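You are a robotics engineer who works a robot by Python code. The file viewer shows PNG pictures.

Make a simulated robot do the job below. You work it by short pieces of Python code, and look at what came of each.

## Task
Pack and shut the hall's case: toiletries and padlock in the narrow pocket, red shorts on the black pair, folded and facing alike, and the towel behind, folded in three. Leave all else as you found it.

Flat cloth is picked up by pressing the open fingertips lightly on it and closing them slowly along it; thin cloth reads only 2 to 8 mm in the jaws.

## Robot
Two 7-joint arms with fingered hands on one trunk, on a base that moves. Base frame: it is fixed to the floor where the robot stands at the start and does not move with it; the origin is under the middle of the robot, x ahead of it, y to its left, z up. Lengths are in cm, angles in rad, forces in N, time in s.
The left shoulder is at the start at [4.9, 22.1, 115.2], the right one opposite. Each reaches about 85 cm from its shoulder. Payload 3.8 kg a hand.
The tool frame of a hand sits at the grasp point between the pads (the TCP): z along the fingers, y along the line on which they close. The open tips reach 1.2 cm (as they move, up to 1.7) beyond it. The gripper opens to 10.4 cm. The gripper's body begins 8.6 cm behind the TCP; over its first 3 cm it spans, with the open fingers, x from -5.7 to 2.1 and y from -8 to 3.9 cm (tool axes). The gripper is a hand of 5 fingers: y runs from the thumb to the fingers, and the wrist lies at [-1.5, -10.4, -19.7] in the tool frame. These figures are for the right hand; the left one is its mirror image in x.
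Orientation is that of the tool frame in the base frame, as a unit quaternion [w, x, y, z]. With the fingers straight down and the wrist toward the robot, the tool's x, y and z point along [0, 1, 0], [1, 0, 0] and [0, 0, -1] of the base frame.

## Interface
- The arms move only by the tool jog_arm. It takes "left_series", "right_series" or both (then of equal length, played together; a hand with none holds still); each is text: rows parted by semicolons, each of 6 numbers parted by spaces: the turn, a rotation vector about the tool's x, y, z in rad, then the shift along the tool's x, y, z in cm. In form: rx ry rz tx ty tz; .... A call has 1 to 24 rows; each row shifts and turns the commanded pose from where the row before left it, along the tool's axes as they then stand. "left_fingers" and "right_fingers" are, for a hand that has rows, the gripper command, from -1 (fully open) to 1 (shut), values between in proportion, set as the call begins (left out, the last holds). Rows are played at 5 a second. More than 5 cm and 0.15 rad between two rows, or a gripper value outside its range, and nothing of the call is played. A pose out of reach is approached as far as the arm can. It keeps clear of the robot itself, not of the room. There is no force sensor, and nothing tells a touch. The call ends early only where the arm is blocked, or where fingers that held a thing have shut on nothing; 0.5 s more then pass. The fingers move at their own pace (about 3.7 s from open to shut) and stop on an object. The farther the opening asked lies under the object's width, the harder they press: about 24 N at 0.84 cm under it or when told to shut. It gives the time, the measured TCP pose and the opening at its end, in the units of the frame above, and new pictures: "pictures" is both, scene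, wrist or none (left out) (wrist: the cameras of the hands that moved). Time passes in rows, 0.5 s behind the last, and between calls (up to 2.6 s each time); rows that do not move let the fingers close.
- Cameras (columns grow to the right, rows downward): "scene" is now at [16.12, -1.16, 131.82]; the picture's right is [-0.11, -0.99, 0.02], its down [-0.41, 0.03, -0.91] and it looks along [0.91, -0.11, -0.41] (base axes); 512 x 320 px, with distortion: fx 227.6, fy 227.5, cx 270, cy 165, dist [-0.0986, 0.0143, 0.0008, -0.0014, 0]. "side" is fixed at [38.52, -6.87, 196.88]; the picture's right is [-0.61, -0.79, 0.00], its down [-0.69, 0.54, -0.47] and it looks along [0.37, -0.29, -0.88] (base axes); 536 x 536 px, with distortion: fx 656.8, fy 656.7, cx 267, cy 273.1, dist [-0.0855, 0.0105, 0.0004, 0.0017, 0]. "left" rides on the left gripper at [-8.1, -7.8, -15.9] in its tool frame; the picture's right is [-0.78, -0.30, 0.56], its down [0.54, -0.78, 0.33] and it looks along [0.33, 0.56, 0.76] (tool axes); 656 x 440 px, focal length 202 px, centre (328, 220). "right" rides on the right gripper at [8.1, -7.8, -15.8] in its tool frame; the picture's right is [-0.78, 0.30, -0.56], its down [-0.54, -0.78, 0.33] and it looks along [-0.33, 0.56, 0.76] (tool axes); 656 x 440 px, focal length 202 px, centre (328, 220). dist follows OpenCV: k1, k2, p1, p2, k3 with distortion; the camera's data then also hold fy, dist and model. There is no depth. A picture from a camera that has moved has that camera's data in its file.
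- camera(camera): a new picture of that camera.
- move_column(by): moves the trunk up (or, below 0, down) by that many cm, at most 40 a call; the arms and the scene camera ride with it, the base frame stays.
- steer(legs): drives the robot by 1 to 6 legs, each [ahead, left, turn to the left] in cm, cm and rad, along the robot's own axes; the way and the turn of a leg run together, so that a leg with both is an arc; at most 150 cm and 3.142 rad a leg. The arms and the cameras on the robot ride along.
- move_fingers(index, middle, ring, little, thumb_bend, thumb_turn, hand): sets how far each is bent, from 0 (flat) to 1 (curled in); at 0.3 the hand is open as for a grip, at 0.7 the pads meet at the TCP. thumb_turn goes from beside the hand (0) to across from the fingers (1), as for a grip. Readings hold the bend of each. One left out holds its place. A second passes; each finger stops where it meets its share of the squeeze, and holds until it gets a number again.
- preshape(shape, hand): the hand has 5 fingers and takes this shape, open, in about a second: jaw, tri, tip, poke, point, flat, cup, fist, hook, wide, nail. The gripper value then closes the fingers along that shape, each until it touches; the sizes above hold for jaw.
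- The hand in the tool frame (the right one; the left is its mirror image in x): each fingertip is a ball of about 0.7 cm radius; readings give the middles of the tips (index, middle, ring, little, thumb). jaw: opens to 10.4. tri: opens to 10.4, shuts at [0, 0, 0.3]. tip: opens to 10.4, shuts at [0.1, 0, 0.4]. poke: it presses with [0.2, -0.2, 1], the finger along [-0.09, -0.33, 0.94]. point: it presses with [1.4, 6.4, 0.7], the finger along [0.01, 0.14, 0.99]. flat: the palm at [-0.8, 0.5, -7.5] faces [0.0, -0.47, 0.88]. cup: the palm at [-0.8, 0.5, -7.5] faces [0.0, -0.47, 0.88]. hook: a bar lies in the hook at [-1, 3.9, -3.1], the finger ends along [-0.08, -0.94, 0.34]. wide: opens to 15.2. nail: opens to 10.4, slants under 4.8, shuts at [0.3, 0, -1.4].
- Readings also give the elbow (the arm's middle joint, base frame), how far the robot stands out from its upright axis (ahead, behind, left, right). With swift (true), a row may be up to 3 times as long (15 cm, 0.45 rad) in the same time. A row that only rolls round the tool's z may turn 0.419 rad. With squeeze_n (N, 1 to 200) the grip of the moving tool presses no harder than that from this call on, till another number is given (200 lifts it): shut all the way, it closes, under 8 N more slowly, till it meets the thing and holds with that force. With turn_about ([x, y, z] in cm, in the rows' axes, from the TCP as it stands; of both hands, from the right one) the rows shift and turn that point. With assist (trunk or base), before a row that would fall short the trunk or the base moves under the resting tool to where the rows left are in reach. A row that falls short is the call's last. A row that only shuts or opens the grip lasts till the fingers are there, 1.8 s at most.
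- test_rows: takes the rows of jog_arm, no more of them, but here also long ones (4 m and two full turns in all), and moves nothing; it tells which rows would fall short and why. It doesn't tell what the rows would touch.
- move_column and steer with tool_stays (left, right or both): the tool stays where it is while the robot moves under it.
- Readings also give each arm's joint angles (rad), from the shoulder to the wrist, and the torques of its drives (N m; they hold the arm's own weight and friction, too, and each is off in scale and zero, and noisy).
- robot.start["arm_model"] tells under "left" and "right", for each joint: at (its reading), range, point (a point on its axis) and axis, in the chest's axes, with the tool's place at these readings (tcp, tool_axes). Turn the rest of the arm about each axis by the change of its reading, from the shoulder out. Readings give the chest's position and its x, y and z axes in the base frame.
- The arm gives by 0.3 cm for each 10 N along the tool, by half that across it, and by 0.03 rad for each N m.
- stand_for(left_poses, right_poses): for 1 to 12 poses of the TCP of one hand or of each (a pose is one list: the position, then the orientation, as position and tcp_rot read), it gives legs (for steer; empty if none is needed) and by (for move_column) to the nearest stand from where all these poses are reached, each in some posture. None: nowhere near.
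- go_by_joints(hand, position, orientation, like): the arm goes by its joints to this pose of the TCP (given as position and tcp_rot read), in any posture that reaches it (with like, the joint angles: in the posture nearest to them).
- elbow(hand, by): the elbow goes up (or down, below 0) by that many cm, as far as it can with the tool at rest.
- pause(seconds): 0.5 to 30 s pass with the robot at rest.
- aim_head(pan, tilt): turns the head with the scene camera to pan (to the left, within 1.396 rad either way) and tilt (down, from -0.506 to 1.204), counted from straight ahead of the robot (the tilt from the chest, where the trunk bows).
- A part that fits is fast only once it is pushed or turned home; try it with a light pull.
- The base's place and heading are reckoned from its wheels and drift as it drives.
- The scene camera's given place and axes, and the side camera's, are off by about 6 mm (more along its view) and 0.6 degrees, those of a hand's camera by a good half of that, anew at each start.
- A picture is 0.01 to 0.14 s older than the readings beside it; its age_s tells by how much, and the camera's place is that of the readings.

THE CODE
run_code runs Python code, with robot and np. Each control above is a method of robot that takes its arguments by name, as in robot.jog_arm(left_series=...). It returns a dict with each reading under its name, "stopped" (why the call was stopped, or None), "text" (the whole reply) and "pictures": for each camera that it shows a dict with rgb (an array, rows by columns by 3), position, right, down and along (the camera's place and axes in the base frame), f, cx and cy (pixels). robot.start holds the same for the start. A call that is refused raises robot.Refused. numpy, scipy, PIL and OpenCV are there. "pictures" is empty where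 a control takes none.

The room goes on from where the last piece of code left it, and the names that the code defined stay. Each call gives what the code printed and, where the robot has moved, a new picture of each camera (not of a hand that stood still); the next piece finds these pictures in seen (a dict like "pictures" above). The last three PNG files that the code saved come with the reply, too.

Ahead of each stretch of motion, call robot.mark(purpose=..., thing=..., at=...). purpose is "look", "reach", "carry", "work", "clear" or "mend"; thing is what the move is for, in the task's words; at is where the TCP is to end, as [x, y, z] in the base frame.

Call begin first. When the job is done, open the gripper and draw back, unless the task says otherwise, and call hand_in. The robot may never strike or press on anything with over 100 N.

Request:
begin()

```text
The code runs in /workdir/runs/start0.
clock: 0.0
left_position: [47.99, 7.33, 120.8]
left_tcp_rot: [-0.004, 0.706, 0.708, -0.001]
left_grip_width: 10.37
left_shape: jaw
left_bend: [0.3, 0.3, 0.3, 0.3, 0.3, 0.97]
left_fingertips: [[-0.57, 5.77, 0.31], [1.03, 5.88, 0.41], [2.76, 6.0, 0.03], [4.26, 5.62, -1.98], [0.03, -5.82, 0.15]]
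left_joint angles: [2.222, 0.635, -1.403, 1.785, 1.492, -1.689, 1.136]
left_joint torques: [9.99, -0.68, 3.62, -1.91, -0.78, 0.22, -0.02]
left_elbow: [26.6, 37.1, 128.09]
right_position: [46.04, -38.06, 128.72]
right_tcp_rot: [-0.004, 0.706, 0.708, -0.004]
right_grip_width: 10.37
right_shape: jaw
right_bend: [0.3, 0.3, 0.3, 0.3, 0.3, 0.97]
right_fingertips: [[0.52, 5.81, 0.3], [-1.18, 5.95, 0.4], [-2.77, 5.86, 0.11], [-4.34, 5.69, -1.91], [0.0, -5.91, 0.27]]
right_joint angles: [2.653, 1.183, -1.726, 1.539, 1.684, -1.707, 0.351]
right_joint torques: [12.25, -11.0, 5.8, -1.84, -0.37, 0.82, -0.07]
right_elbow: [13.29, -48.1, 126.11]
trunk travel left (down, up): [-23.0, 22.7]
robot x, y, heading: [0.0, -0.07, 0.001]
stands out: [56.0, 35.0, 44.0, 54.0]
chest position: [0.95, -0.01, 115.71]
chest axes: [[0.9908, 0.0, -0.1354], [0.0, 1.0, 0.0001], [0.1354, -0.0001, 0.9908]]
head pan, tilt: [-0.115, 0.283]
at 0 s; pictures: scene, right, left, side
```

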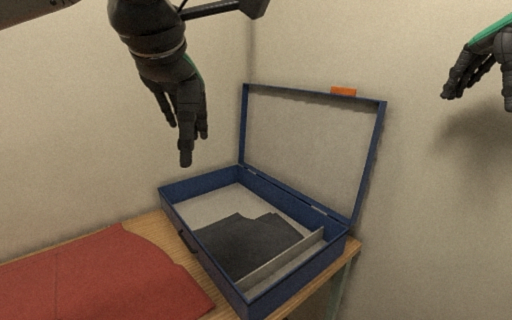

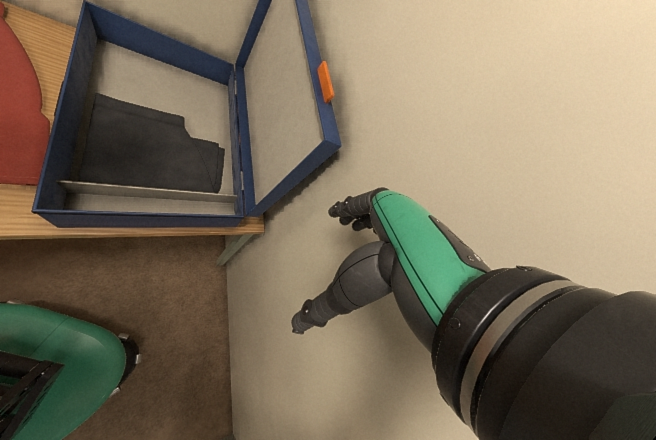

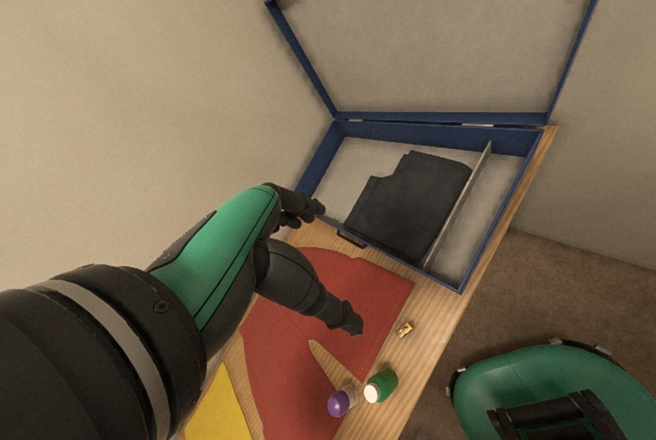

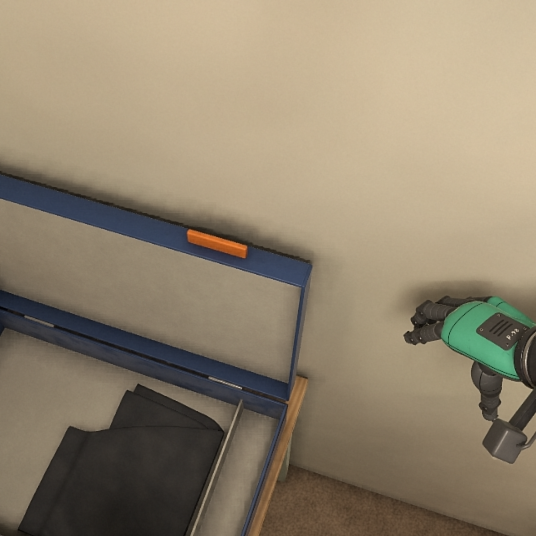

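```python
import pprint, os
from PIL import Image
st=robot.start
for k,v in st.items():
    if k not in('pictures','text'): print(k, v if k!='arm_model' else pprint.pformat(v))
for k,p in st['pictures'].items():
    print(k,{a:b for a,b in p.items() if a!='rgb'})
print(os.getcwd(), os.listdir('.'))
print([m for m in dir(robot) if not m.startswith('_')])
def save(rgb,name,s=2,box=None):
    im=Image.fromarray(np.asarray(rgb).astype('uint8'))
    if box: im=im.crop(box)
    im=im.resize((int(im.width*s),int(im.height*s)),Image.LANCZOS); im.save(name)
save(st['pictures']['scene']['rgb'],'a.png',2.5)
save(st['pictures']['left']['rgb'],'b.png',2)
save(st['pictures']['right']['rgb'],'c.png',2)
```

```text
stopped None
clock 0.0
left_position [47.99, 7.33, 120.8]
left_tcp_rot [-0.004, 0.706, 0.708, -0.001]
left_grip_width 10.37
left_shape jaw
left_bend [0.3, 0.3, 0.3, 0.3, 0.3, 0.97]
left_fingertips [[-0.57, 5.77, 0.31], [1.03, 5.88, 0.41], [2.76, 6.0, 0.03], [4.26, 5.62, -1.98], [0.03, -5.82, 0.15]]
left_joint angles [2.222, 0.635, -1.403, 1.785, 1.492, -1.689, 1.136]
left_joint torques [9.99, -0.68, 3.62, -1.91, -0.78, 0.22, -0.02]
left_elbow [26.6, 37.1, 128.09]
right_position [46.04, -38.06, 128.72]
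right_tcp_rot [-0.004, 0.706, 0.708, -0.004]
right_grip_width 10.37
right_shape jaw
right_bend [0.3, 0.3, 0.3, 0.3, 0.3, 0.97]
right_fingertips [[0.52, 5.81, 0.3], [-1.18, 5.95, 0.4], [-2.77, 5.86, 0.11], [-4.34, 5.69, -1.91], [0.0, -5.91, 0.27]]
right_joint angles [2.653, 1.183, -1.726, 1.539, 1.684, -1.707, 0.351]
right_joint torques [12.25, -11.0, 5.8, -1.84, -0.37, 0.82, -0.07]
right_elbow [13.29, -48.1, 126.11]
trunk travel left (down, up) [-23.0, 22.7]
robot x, y, heading [0.0, -0.07, 0.001]
stands out [56.0, 35.0, 44.0, 54.0]
chest position [0.95, -0.01, 115.71]
chest axes [[0.9908, 0.0, -0.1354], [0.0, 1.0, 0.0001], [0.1354, -0.0001, 0.9908]]
head pan, tilt [-0.115, 0.283]
arm_model {'left': {'at': [2.22215,
                 0.63547,
                 -1.40272,
                 1.78582,
                 1.49138,
                 -1.68913,
                 1.13673],
          'axis': [[0.0, -1.0, 0.0001],
                   [-0.6064, 0.0001, 0.7951],
                   [-0.6399, -0.5936, -0.488],
                   [0.6768, -0.1347, -0.7237],
                   [-0.2189, 0.9018, -0.3726],
                   [-0.647, -0.42, -0.6364],
                   [-0.6995, -0.0054, 0.7146]],
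          'point': [[3.97, 15.22, 0.02],
                    [3.97, 22.12, 0.02],
                    [9.58, 27.32, 4.3],
                    [23.73, 37.1, 15.72],
                    [28.11, 28.85, 21.34],
                    [32.99, 8.74, 29.65],
                    [36.84, 8.77, 25.72]],
          'range': [[-1.15192, 2.96706],
                    [-0.40143, 2.56563],
                    [-2.56563, 2.56563],
                    [0.03491, 2.51327],
                    [-2.86234, 2.86234],
                    [-2.00713, 2.00713],
                    [-3.00197, 3.00197]],
          'slides': [False, False, False, False, False, False, False],
          'tcp': [45.89, 7.36, 11.43],
          'tool_axes': [[-0.0033, 1.0, 0.0043],
                        [0.9917, 0.0028, 0.1286],
                        [0.1285, 0.0047, -0.9917]]},
 'right': {'at': [2.65203,
                  1.18403,
                  -1.72543,
                  1.53955,
                  1.68354,
                  -1.70641,
                  0.35168],
           'axis': [[0.0, -1.0, 0.0001],
                    [0.8826, 0.0, -0.47],
                    [0.1773, -0.9261, 0.3329],
                    [-0.805, 0.0582, 0.5904],
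                    [0.5714, 0.3436, 0.7453],
                    [0.249, -0.9379, 0.2414],
                    [0.6976, 0.0008, -0.7165]],
           'point': [[3.97, -15.2, 0.02],
                     [3.97, -22.1, 0.02],
                     [5.52, -30.22, 2.94],
                     [10.82, -48.05, 11.92],
                     [17.29, -47.21, 20.66],
                     [30.03, -39.55, 37.28],
                     [33.87, -39.55, 33.34]],
           'range': [[-1.15192, 2.96706],
                     [-0.40143, 2.56563],
                     [-2.56563, 2.56563],
                     [0.03491, 2.51327],
                     [-2.86234, 2.86234],
                     [-2.00713, 2.00713],
                     [-3.00197, 3.00197]],
           'slides': [False, False, False, False, False, False, False],
           'tcp': [42.87, -38.04, 19.03],
           'tool_axes': [[-0.0024, 1.0, -0.0012],
                         [0.992, 0.0025, 0.1259],
                         [0.1259, -0.0009, -0.992]]}}
scene {'position': array([ 16.12,  -1.16, 131.82]), 'right': array([-0.1146, -0.9933,  0.0156]), 'down': array([-0.4054,  0.0324, -0.9136]), 'along': array([ 0.9069, -0.111 , -0.4064]), 'f': 227.6, 'cx': 270.0, 'cy': 165.0, 'fy': 227.5, 'dist': array([-0.0986,  0.0143,  0.0008, -0.0014,  0.    ]), 'model': 'radial', 'age_s': 0.017}
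right {'position': array([ 38.24, -29.95, 144.59]), 'right': array([ 0.303 , -0.7743,  0.5555]), 'down': array([-0.7784, -0.5375, -0.3245]), 'along': array([ 0.5498, -0.3341, -0.7655]), 'f': 202.5, 'cx': 328.0, 'cy': 220.0, 'age_s': 0.028}
left {'position': array([ 40.21,  -0.88, 136.66]), 'right': array([-0.2976, -0.7748, -0.5578]), 'down': array([-0.7805,  0.5339, -0.3254]), 'along': array([ 0.5499,  0.3385, -0.7636]), 'f': 202.5, 'cx': 328.0, 'cy': 220.0, 'age_s': 0.034}
side {'position': array([ 38.52,  -6.87, 196.88]), 'right': array([-0.6143, -0.7891,  0.    ]), 'down': array([-0.6946,  0.5407, -0.4746]), 'along': array([ 0.3745, -0.2915, -0.8802]), 'f': 656.8, 'cx': 267.0, 'cy': 273.1, 'fy': 656.7, 'dist': array([-0.0855,  0.0105,  0.0004,  0.0017,  0.    ]), 'model': 'radial', 'age_s': 0.044}
/workdir/runs/start0 ['now.json', '.link', '.new', '.mark', '.shown', 'printed.txt', 'pics']
['Refused', 'start']
at 0 s; pictures: a.png, b.png, c.png
```

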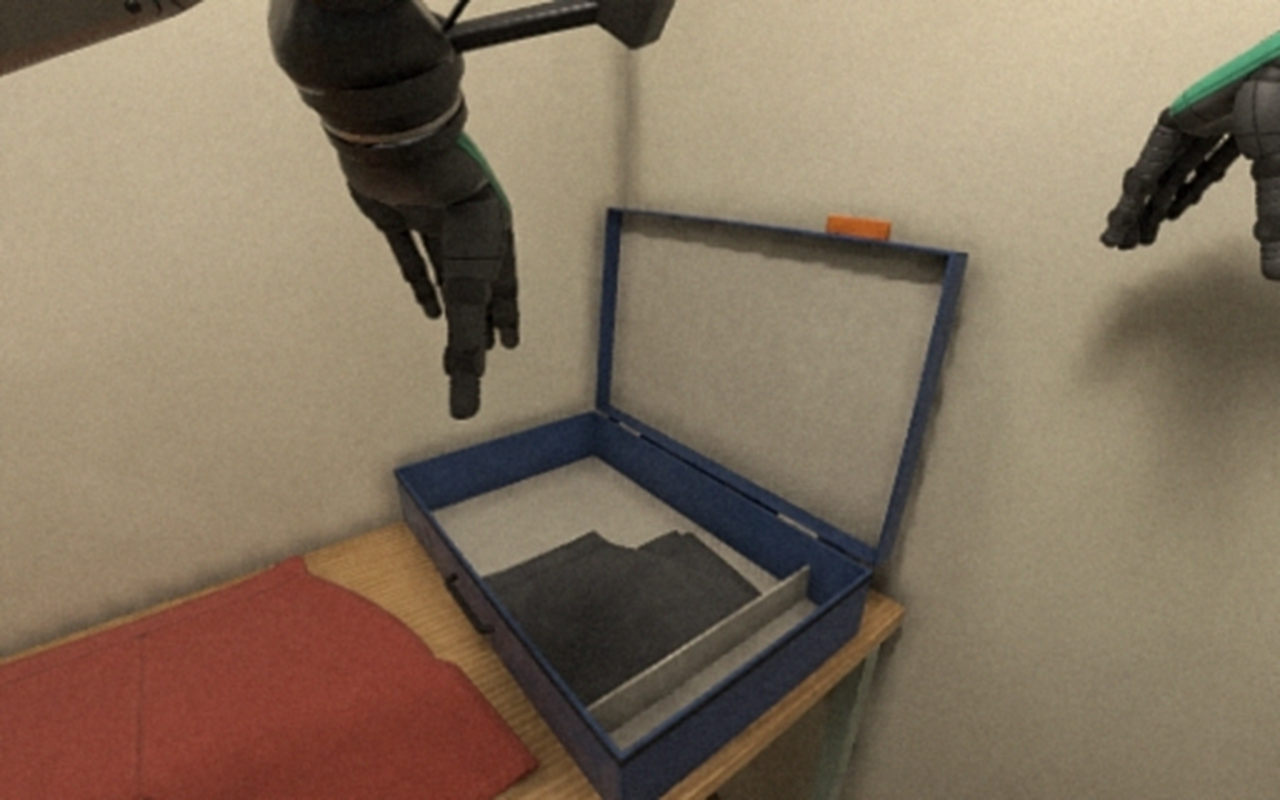

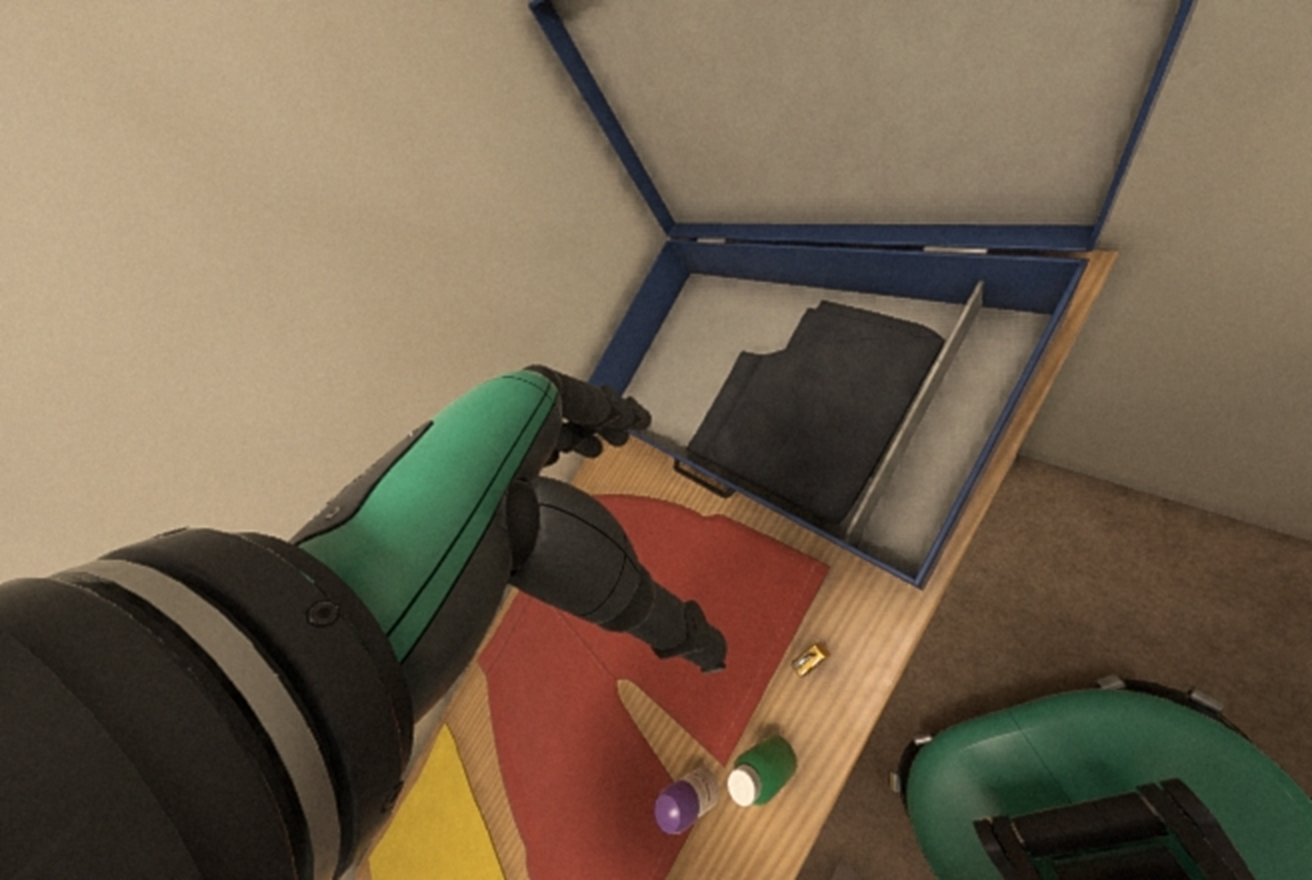

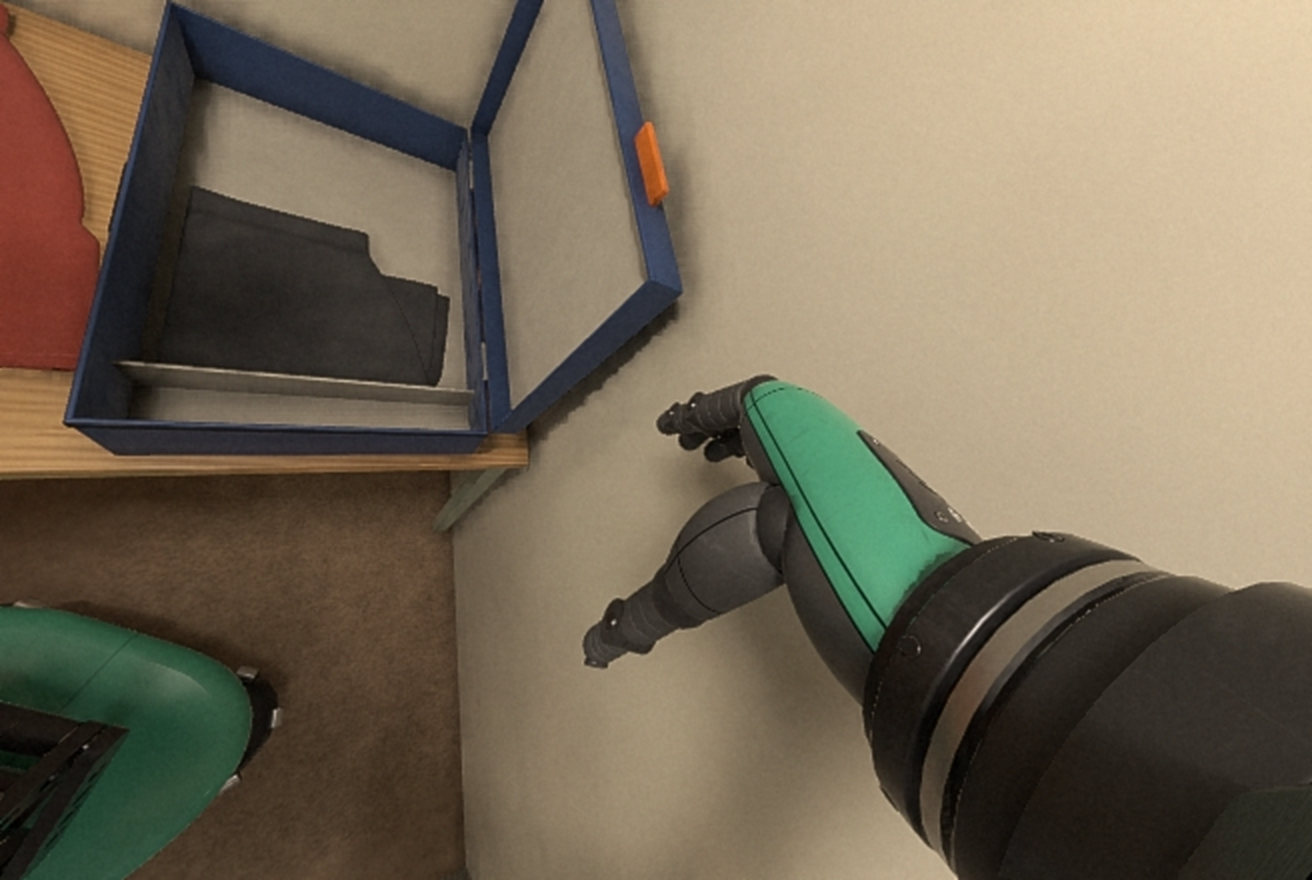

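```python
import cv2
from scipy.spatial.transform import Rotation as Rot
np.set_printoptions(precision=2,suppress=True)
PICS={}
for k,p in st['pictures'].items(): PICS['s0_'+k]=p
def ray(p,u,v):
    if 'dist' in p:
        K=np.array([[p['f'],0,p['cx']],[0,p.get('fy',p['f']),p['cy']],[0,0,1.]])
        x,y=cv2.undistortPointsIter(np.array([[[u,v]]],float),K,np.array(p['dist'],float),None,None,(3,100,1e-9))[0,0]
    else: x,y=(u-p['cx'])/p['f'],(v-p['cy'])/p['f']
    d=np.array(p['along'])+x*np.array(p['right'])+y*np.array(p['down'])
    return np.array(p['position'],float),d/np.linalg.norm(d)
def onz(p,u,v,z):
    o,d=ray(p,u,v); return o+d*(z-o[2])/d[2]
def proj(p,P):
    P=np.atleast_2d(np.array(P,float))-np.array(p['position'])
    z=P@np.array(p['along']);x=P@np.array(p['right'])/z;y=P@np.array(p['down'])/z
    if 'dist' in p:
        k1,k2,p1,p2,k3=p['dist'];r=x*x+y*y;g=1+k1*r+k2*r*r+k3*r**3
        x,y=x*g+2*p1*x*y+p2*(r+2*x*x),y*g+p1*(r+2*y*y)+2*p2*x*y
    return np.c_[p['cx']+p['f']*x,p['cy']+p.get('fy',p['f'])*y]
def tri(*obs):
    A=np.zeros((3,3));b=np.zeros(3);R=[]
    for p,u,v in obs:
        o,d=ray(p,u,v);M=np.eye(3)-np.outer(d,d);A+=M;b+=M@o;R.append((o,M))
    X=np.linalg.solve(A,b)
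    return X,[round(float(np.linalg.norm(M@(X-o))),2) for o,M in R]
robot.mark(purpose='look',thing='shorts, towel and toiletries',at=[48,7.3,120.8])
r=robot.aim_head(pan=0.9,tilt=0.75)
print(r['text'])
PICS['h1']=r['pictures']['scene']
save(PICS['h1']['rgb'],'a.png',2.5)
```

```text
clock: 1.7
left_position: [47.99, 7.33, 120.8]
left_tcp_rot: [-0.004, 0.706, 0.708, -0.001]
left_grip_width: 10.37
left_shape: jaw
left_bend: [0.3, 0.3, 0.3, 0.3, 0.3, 0.97]
left_fingertips: [[-0.57, 5.77, 0.31], [1.03, 5.88, 0.41], [2.76, 6.0, 0.03], [4.26, 5.62, -1.98], [0.03, -5.82, 0.15]]
left_joint angles: [2.222, 0.635, -1.403, 1.785, 1.492, -1.689, 1.136]
left_joint torques: [9.9, -0.85, 3.68, -2.33, -0.81, 0.2, -0.02]
left_elbow: [26.6, 37.1, 128.09]
right_position: [46.03, -38.06, 128.72]
right_tcp_rot: [-0.004, 0.706, 0.708, -0.004]
right_grip_width: 10.37
right_shape: jaw
right_bend: [0.3, 0.3, 0.3, 0.3, 0.3, 0.97]
right_fingertips: [[0.52, 5.81, 0.3], [-1.18, 5.95, 0.4], [-2.77, 5.86, 0.11], [-4.34, 5.69, -1.91], [0.0, -5.91, 0.27]]
right_joint angles: [2.653, 1.183, -1.726, 1.539, 1.684, -1.707, 0.351]
right_joint torques: [12.16, -10.98, 5.83, -1.82, -0.38, 0.81, -0.11]
right_elbow: [13.29, -48.1, 126.11]
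trunk travel left (down, up): [-23.0, 22.7]
robot x, y, heading: [0.0, -0.07, 0.001]
stands out: [56.0, 35.0, 44.0, 54.0]
chest position: [0.95, -0.01, 115.71]
chest axes: [[0.9908, 0.0, -0.1354], [0.0, 1.0, 0.0001], [0.1354, -0.0001, 0.9908]]
head pan, tilt: [0.899, 0.749]
at 2 s; pictures: scene, side, a.png
```

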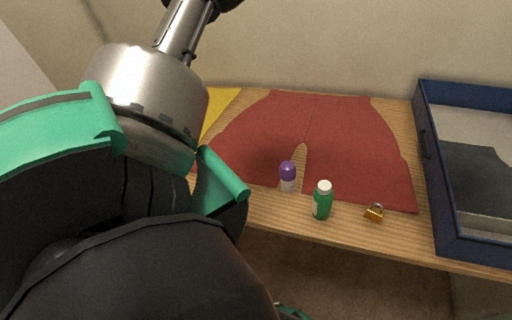

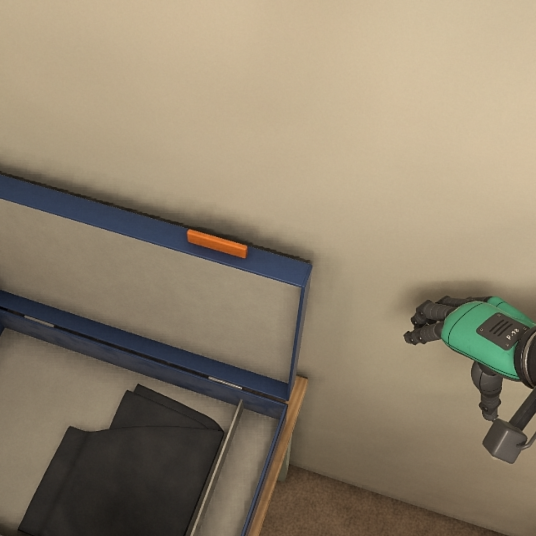

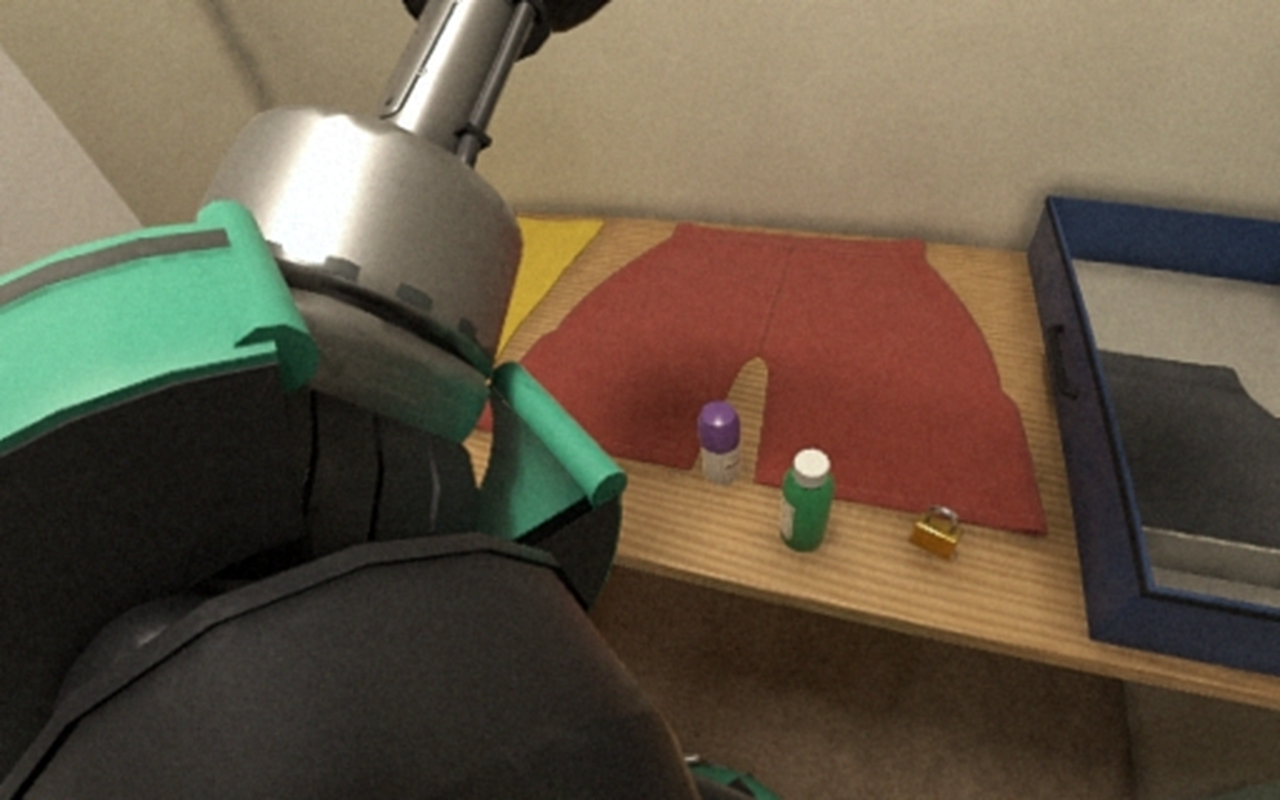

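```python
S,L,Rr,D,H1=PICS['s0_scene'],PICS['s0_left'],PICS['s0_right'],PICS['s0_side'],PICS['h1']
def o(p,U,V,s): return (p,(U+.5)/s-.5,(V+.5)/s-.5)
pts={
'table NR':[o(S,905,607,2.5),o(L,1117,251,2),o(D,308,378,1)],
'case NL':[o(S,622,762,2.5),o(L,921,587,2),o(Rr,66,422,2),o(H1,1143,594,2.5)],
'case FL':[o(S,396,470,2.5),o(Rr,169,3,2),o(H1,1049,197,2.5)],
'case FR':[o(S,597,411,2.5),o(L,668,240,2),o(Rr,467,128,2)],
'case NR':[o(S,872,570,2.5),o(L,1087,260,2),o(Rr,487,434,2),o(D,287,403,1)],
'lid N':[o(S,967,254,2.5),o(Rr,682,291,2),o(D,312,263,1)],
'shorts hem R':[o(S,538,765,2.5),o(L,829,567,2),o(H1,1045,532,2.5)],
'shorts crotch':[o(L,622,680,2),o(H1,757,358,2.5)],
'green cap':[o(L,742,787,2),o(H1,812,461,2.5)],
'purple':[o(L,673,811,2),o(H1,718,417,2.5)],
'padlock':[o(L,811,659,2),o(H1,935,535,2.5)],
'div R':[o(S,808,566,2.5),o(L,981,281,2),o(Rr,474,391,2),o(D,242,400,1)],
'black c':[o(S,594,531,2.5),o(L,742,351,2),o(Rr,367,234,2),o(D,69,427,1)],
'tab':[o(S,890,223,2.5),o(Rr,667,197,2),o(D,247,246,1)],
}
for k,v in pts.items(): print(k,*tri(*v))
```

```text
table NR [ 66.05 -37.02  81.14] [0.4, 0.69, 0.69]
case NL [43.52 -0.21 89.09] [1.15, 0.59, 0.55, 0.88]
case FL [91.79 31.6  89.11] [1.06, 0.9, 0.82]
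case FR [110.23   2.06  89.98] [0.76, 1.0, 0.76]
case NR [ 62.58 -29.47  90.22] [0.76, 0.75, 0.72, 0.28]
lid N [ 66.95 -35.93 124.58] [0.52, 0.41, 0.24]
shorts hem R [49.43  7.71 81.42] [1.0, 0.3, 0.73]
shorts crotch [47.26 43.87 80.4 ] [0.12, 0.12]
green cap [33.26 23.44 92.02] [0.01, 0.01]
purple [32.52 33.86 89.34] [0.02, 0.02]
padlock [40.94 14.81 82.32] [0.07, 0.07]
div R [ 68.87 -24.51  86.39] [0.63, 0.72, 0.69, 0.43]
black c [84.73  2.13 81.97] [0.72, 0.83, 1.02, 0.21]
tab [ 73.04 -30.56 126.41] [0.74, 0.74, 0.04]
at 2 s; pictures: none, as the robot has not moved
```

```python
TH=np.radians(33.4)
def setframe(th):
    global TH,EA,EB
    TH=th;EA=np.array([np.cos(th),np.sin(th),0]);EB=np.array([-np.sin(th),np.cos(th),0])
setframe(TH)
EZ=np.array([0,0,1.])
def W(a,b,z): return a*EA+b*EB+z*EZ
def T(P): P=np.array(P,float); return np.stack([P@EA,P@EB,P[...,2]],-1)
def ortho(p,z,a0=20,a1=105,b0=-80,b1=110,s=7,grid=10,name=None):
    # picture: up = +a, left = +b
    aa=a1-(np.arange(int((a1-a0)*s))+.5)/s; bb=b1-(np.arange(int((b1-b0)*s))+.5)/s
    B,A=np.meshgrid(bb,aa)
    P=A[...,None]*EA+B[...,None]*EB+z*EZ
    uv=proj(p,P.reshape(-1,3)).reshape(A.shape+(2,)).astype('float32')
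    Q=P-np.array(p['position']);dz=Q@np.array(p['along'])
    bad=(dz<=0)|(np.linalg.norm(Q,axis=-1)>dz*2.6)
    uv[bad]=-10
    im=cv2.remap(np.ascontiguousarray(p['rgb']).astype('uint8'),uv[...,0],uv[...,1],cv2.INTER_CUBIC)
    if grid:
        ov=im.copy()
        for a in range(int(np.ceil(a0/grid))*grid,int(a1)+1,grid):
            y=int((a1-a)*s);cv2.line(ov,(0,y),(im.shape[1],y),(255,255,255),1)
        for b in range(int(np.ceil(b0/grid))*grid,int(b1)+1,grid):
            x=int((b1-b)*s);cv2.line(ov,(x,0),(x,im.shape[0]),(255,255,255),1)
        im=cv2.addWeighted(im,.75,ov,.25,0)
        for a in range(int(np.ceil(a0/grid))*grid,int(a1)+1,grid):
            cv2.putText(im,str(a),(2,int((a1-a)*s)-2),0,.45,(0,255,255),1)
        for b in range(int(np.ceil(b0/grid))*grid,int(b1)+1,grid):
            cv2.putText(im,str(b),(int((b1-b)*s)+2,12),0,.45,(0,255,255),1)
    if name: Image.fromarray(im).save(name)
    return im
for k,v in pts.items(): print(k,T(tri(*v)[0]))
ortho(H1,81,name='a.png');ortho(L,81,name='b.png');ortho(Rr,81.5,name='c.png');
```

```text
table NR [ 34.76 -67.26  81.14]
case NL [ 36.22 -24.13  89.09]
case FL [ 94.03 -24.15  89.11]
case FR [ 93.16 -58.96  89.98]
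case NR [ 36.02 -59.05  90.22]
lid N [ 36.12 -66.85 124.58]
shorts hem R [ 45.51 -20.77  81.42]
shorts crotch [63.6  10.61 80.4 ]
green cap [40.67  1.26 92.02]
purple [45.78 10.37 89.34]
padlock [ 42.33 -10.18  82.32]
div R [ 44.   -58.37  86.39]
black c [ 71.91 -44.86  81.97]
tab [ 44.15 -65.72 126.41]
at 2 s; pictures: a.png, b.png, c.png
```

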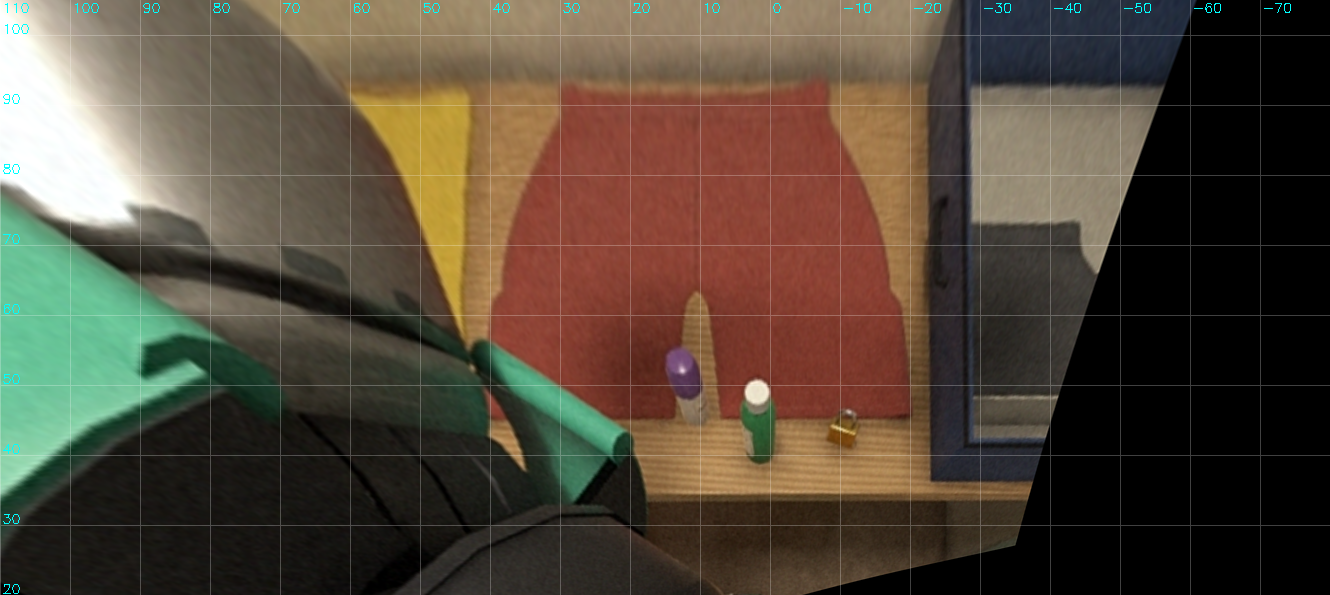

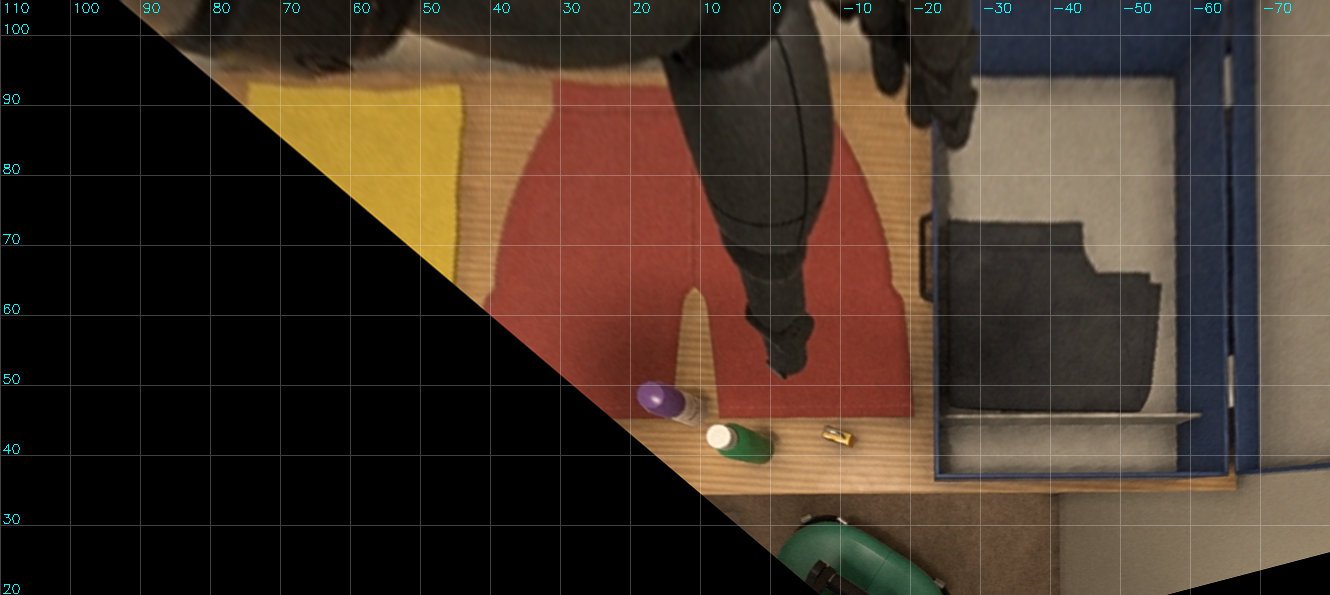

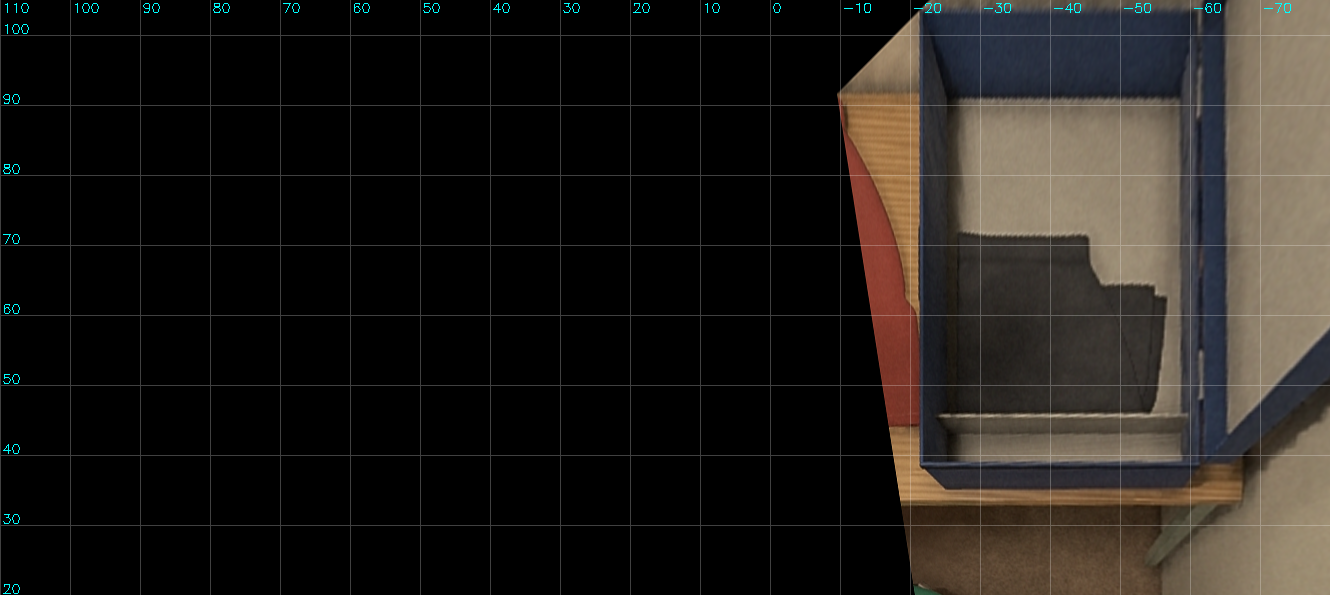

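```python
def enh(rgb,g=0.55):
    return (255*(np.asarray(rgb)/255.)**g).astype('uint8')
ims=[robot.camera(camera='side') for i in range(6)]
ims=[(i['pictures']['side'] if 'pictures' in i else i) for i in ims]
av=np.mean([i['rgb'] for i in ims],0)
save(np.clip(av*2.2,0,255),'a.png',4,(0,300,320,536))
def avgcam(cam,n=6):
    ps=[robot.camera(camera=cam)['pictures'][cam] for i in range(n)]
    p=dict(ps[-1]);p['rgb']=np.mean([q['rgb'] for q in ps],0).round().astype('uint8');return p
R0=avgcam('right');L0=avgcam('left');H1=avgcam('scene');D=avgcam('side')
PICS.update(R0=R0,L0=L0,H1=H1,D=D)
save(np.clip(R0['rgb']*2.,0,255),'b.png',4,(20,0,350,240))
save(H1['rgb'],'c.png',8,(260,140,410,240))
```

```text
at 2 s; pictures: a.png, b.png, c.png
```

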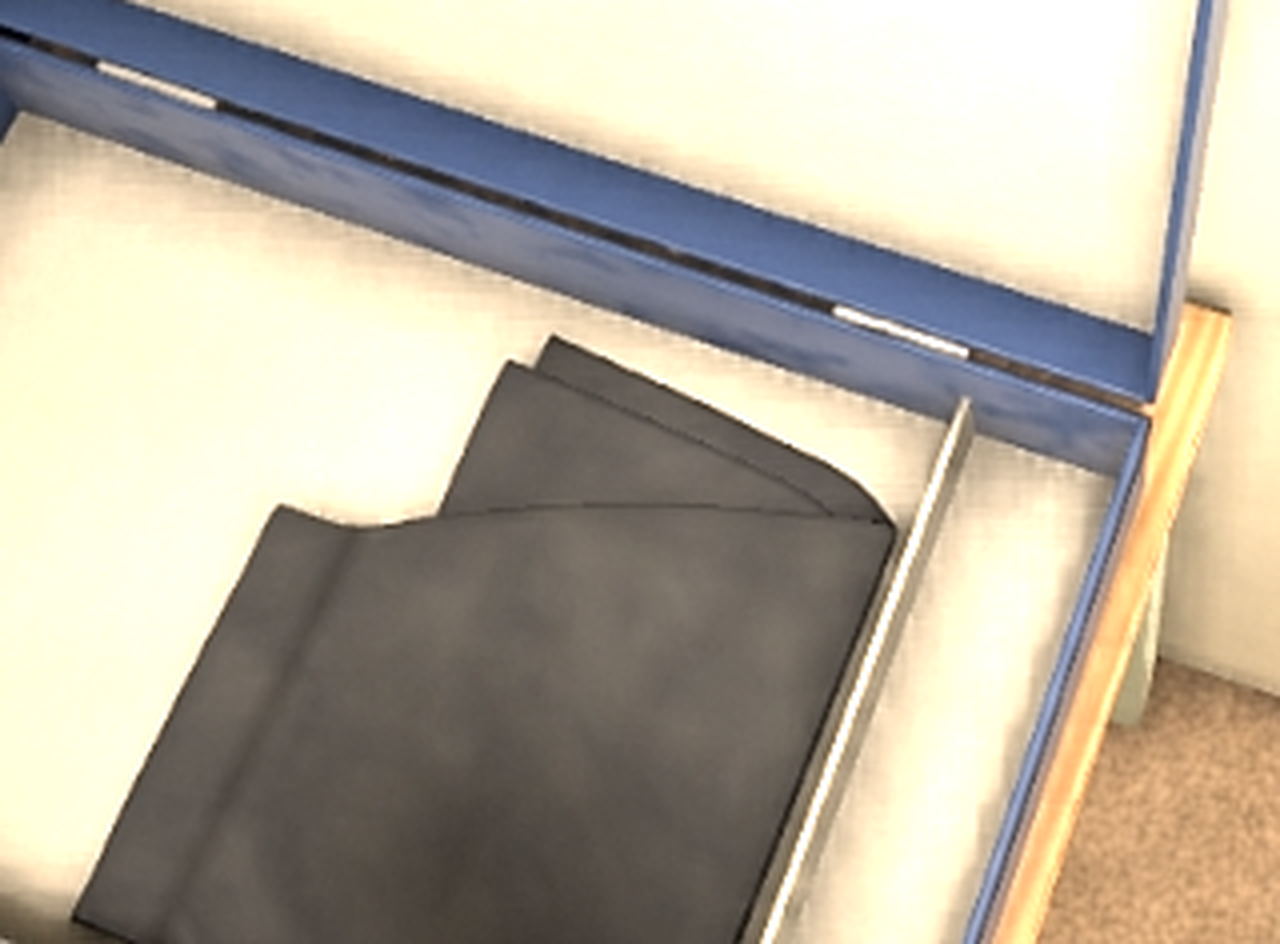

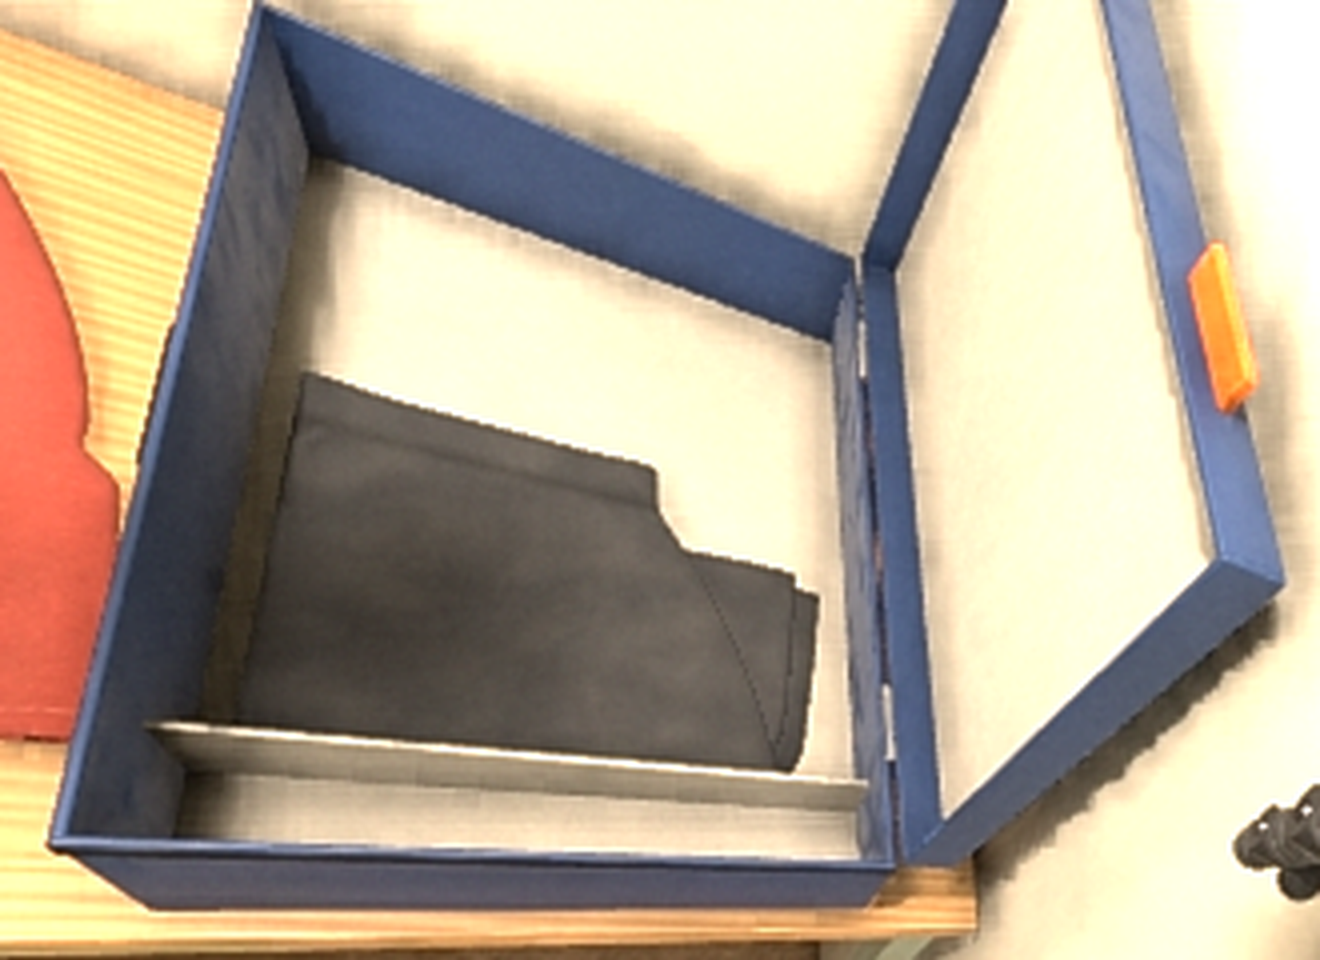

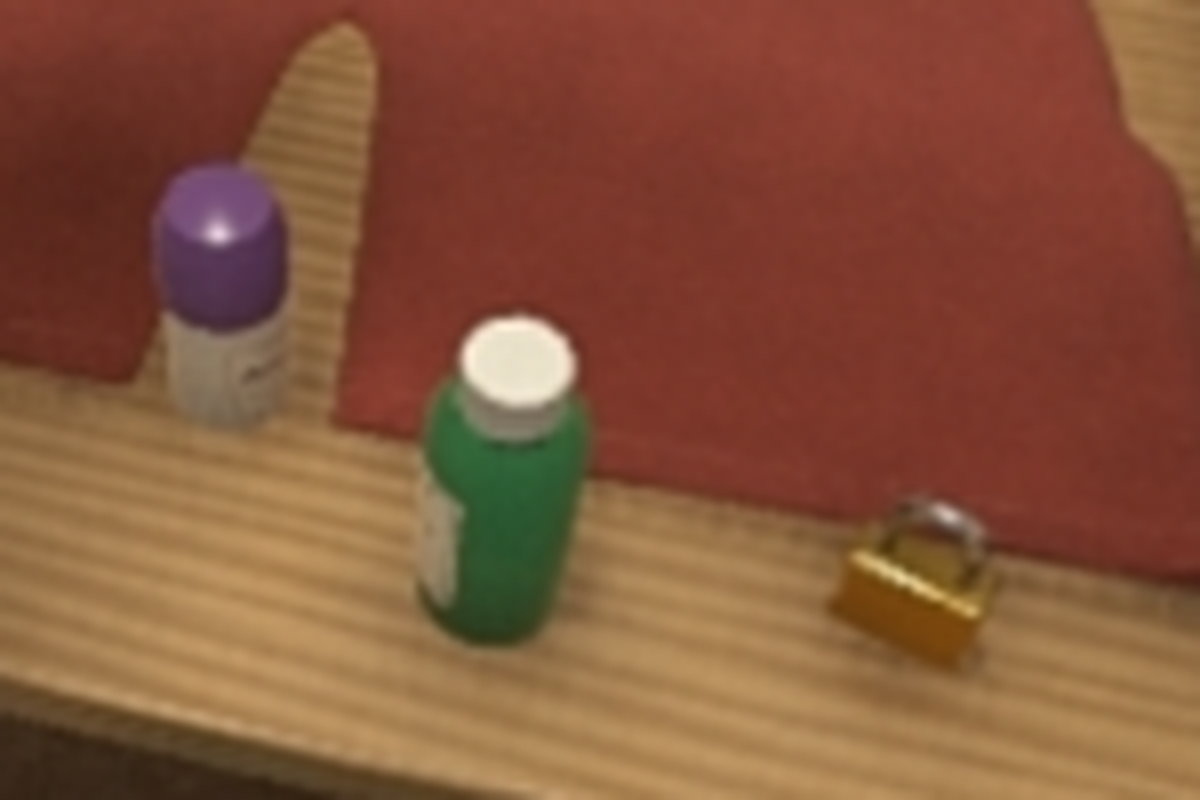

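```python
save(enh(L0['rgb'],.7),'a.png',4,(280,90,580,320))
save(enh(S['rgb'],.7),'b.png',5,(140,70,400,320))
save(enh(L0['rgb'],.8),'c.png',8,(300,300,450,440))
```

```text
at 2 s; pictures: a.png, b.png, c.png
```

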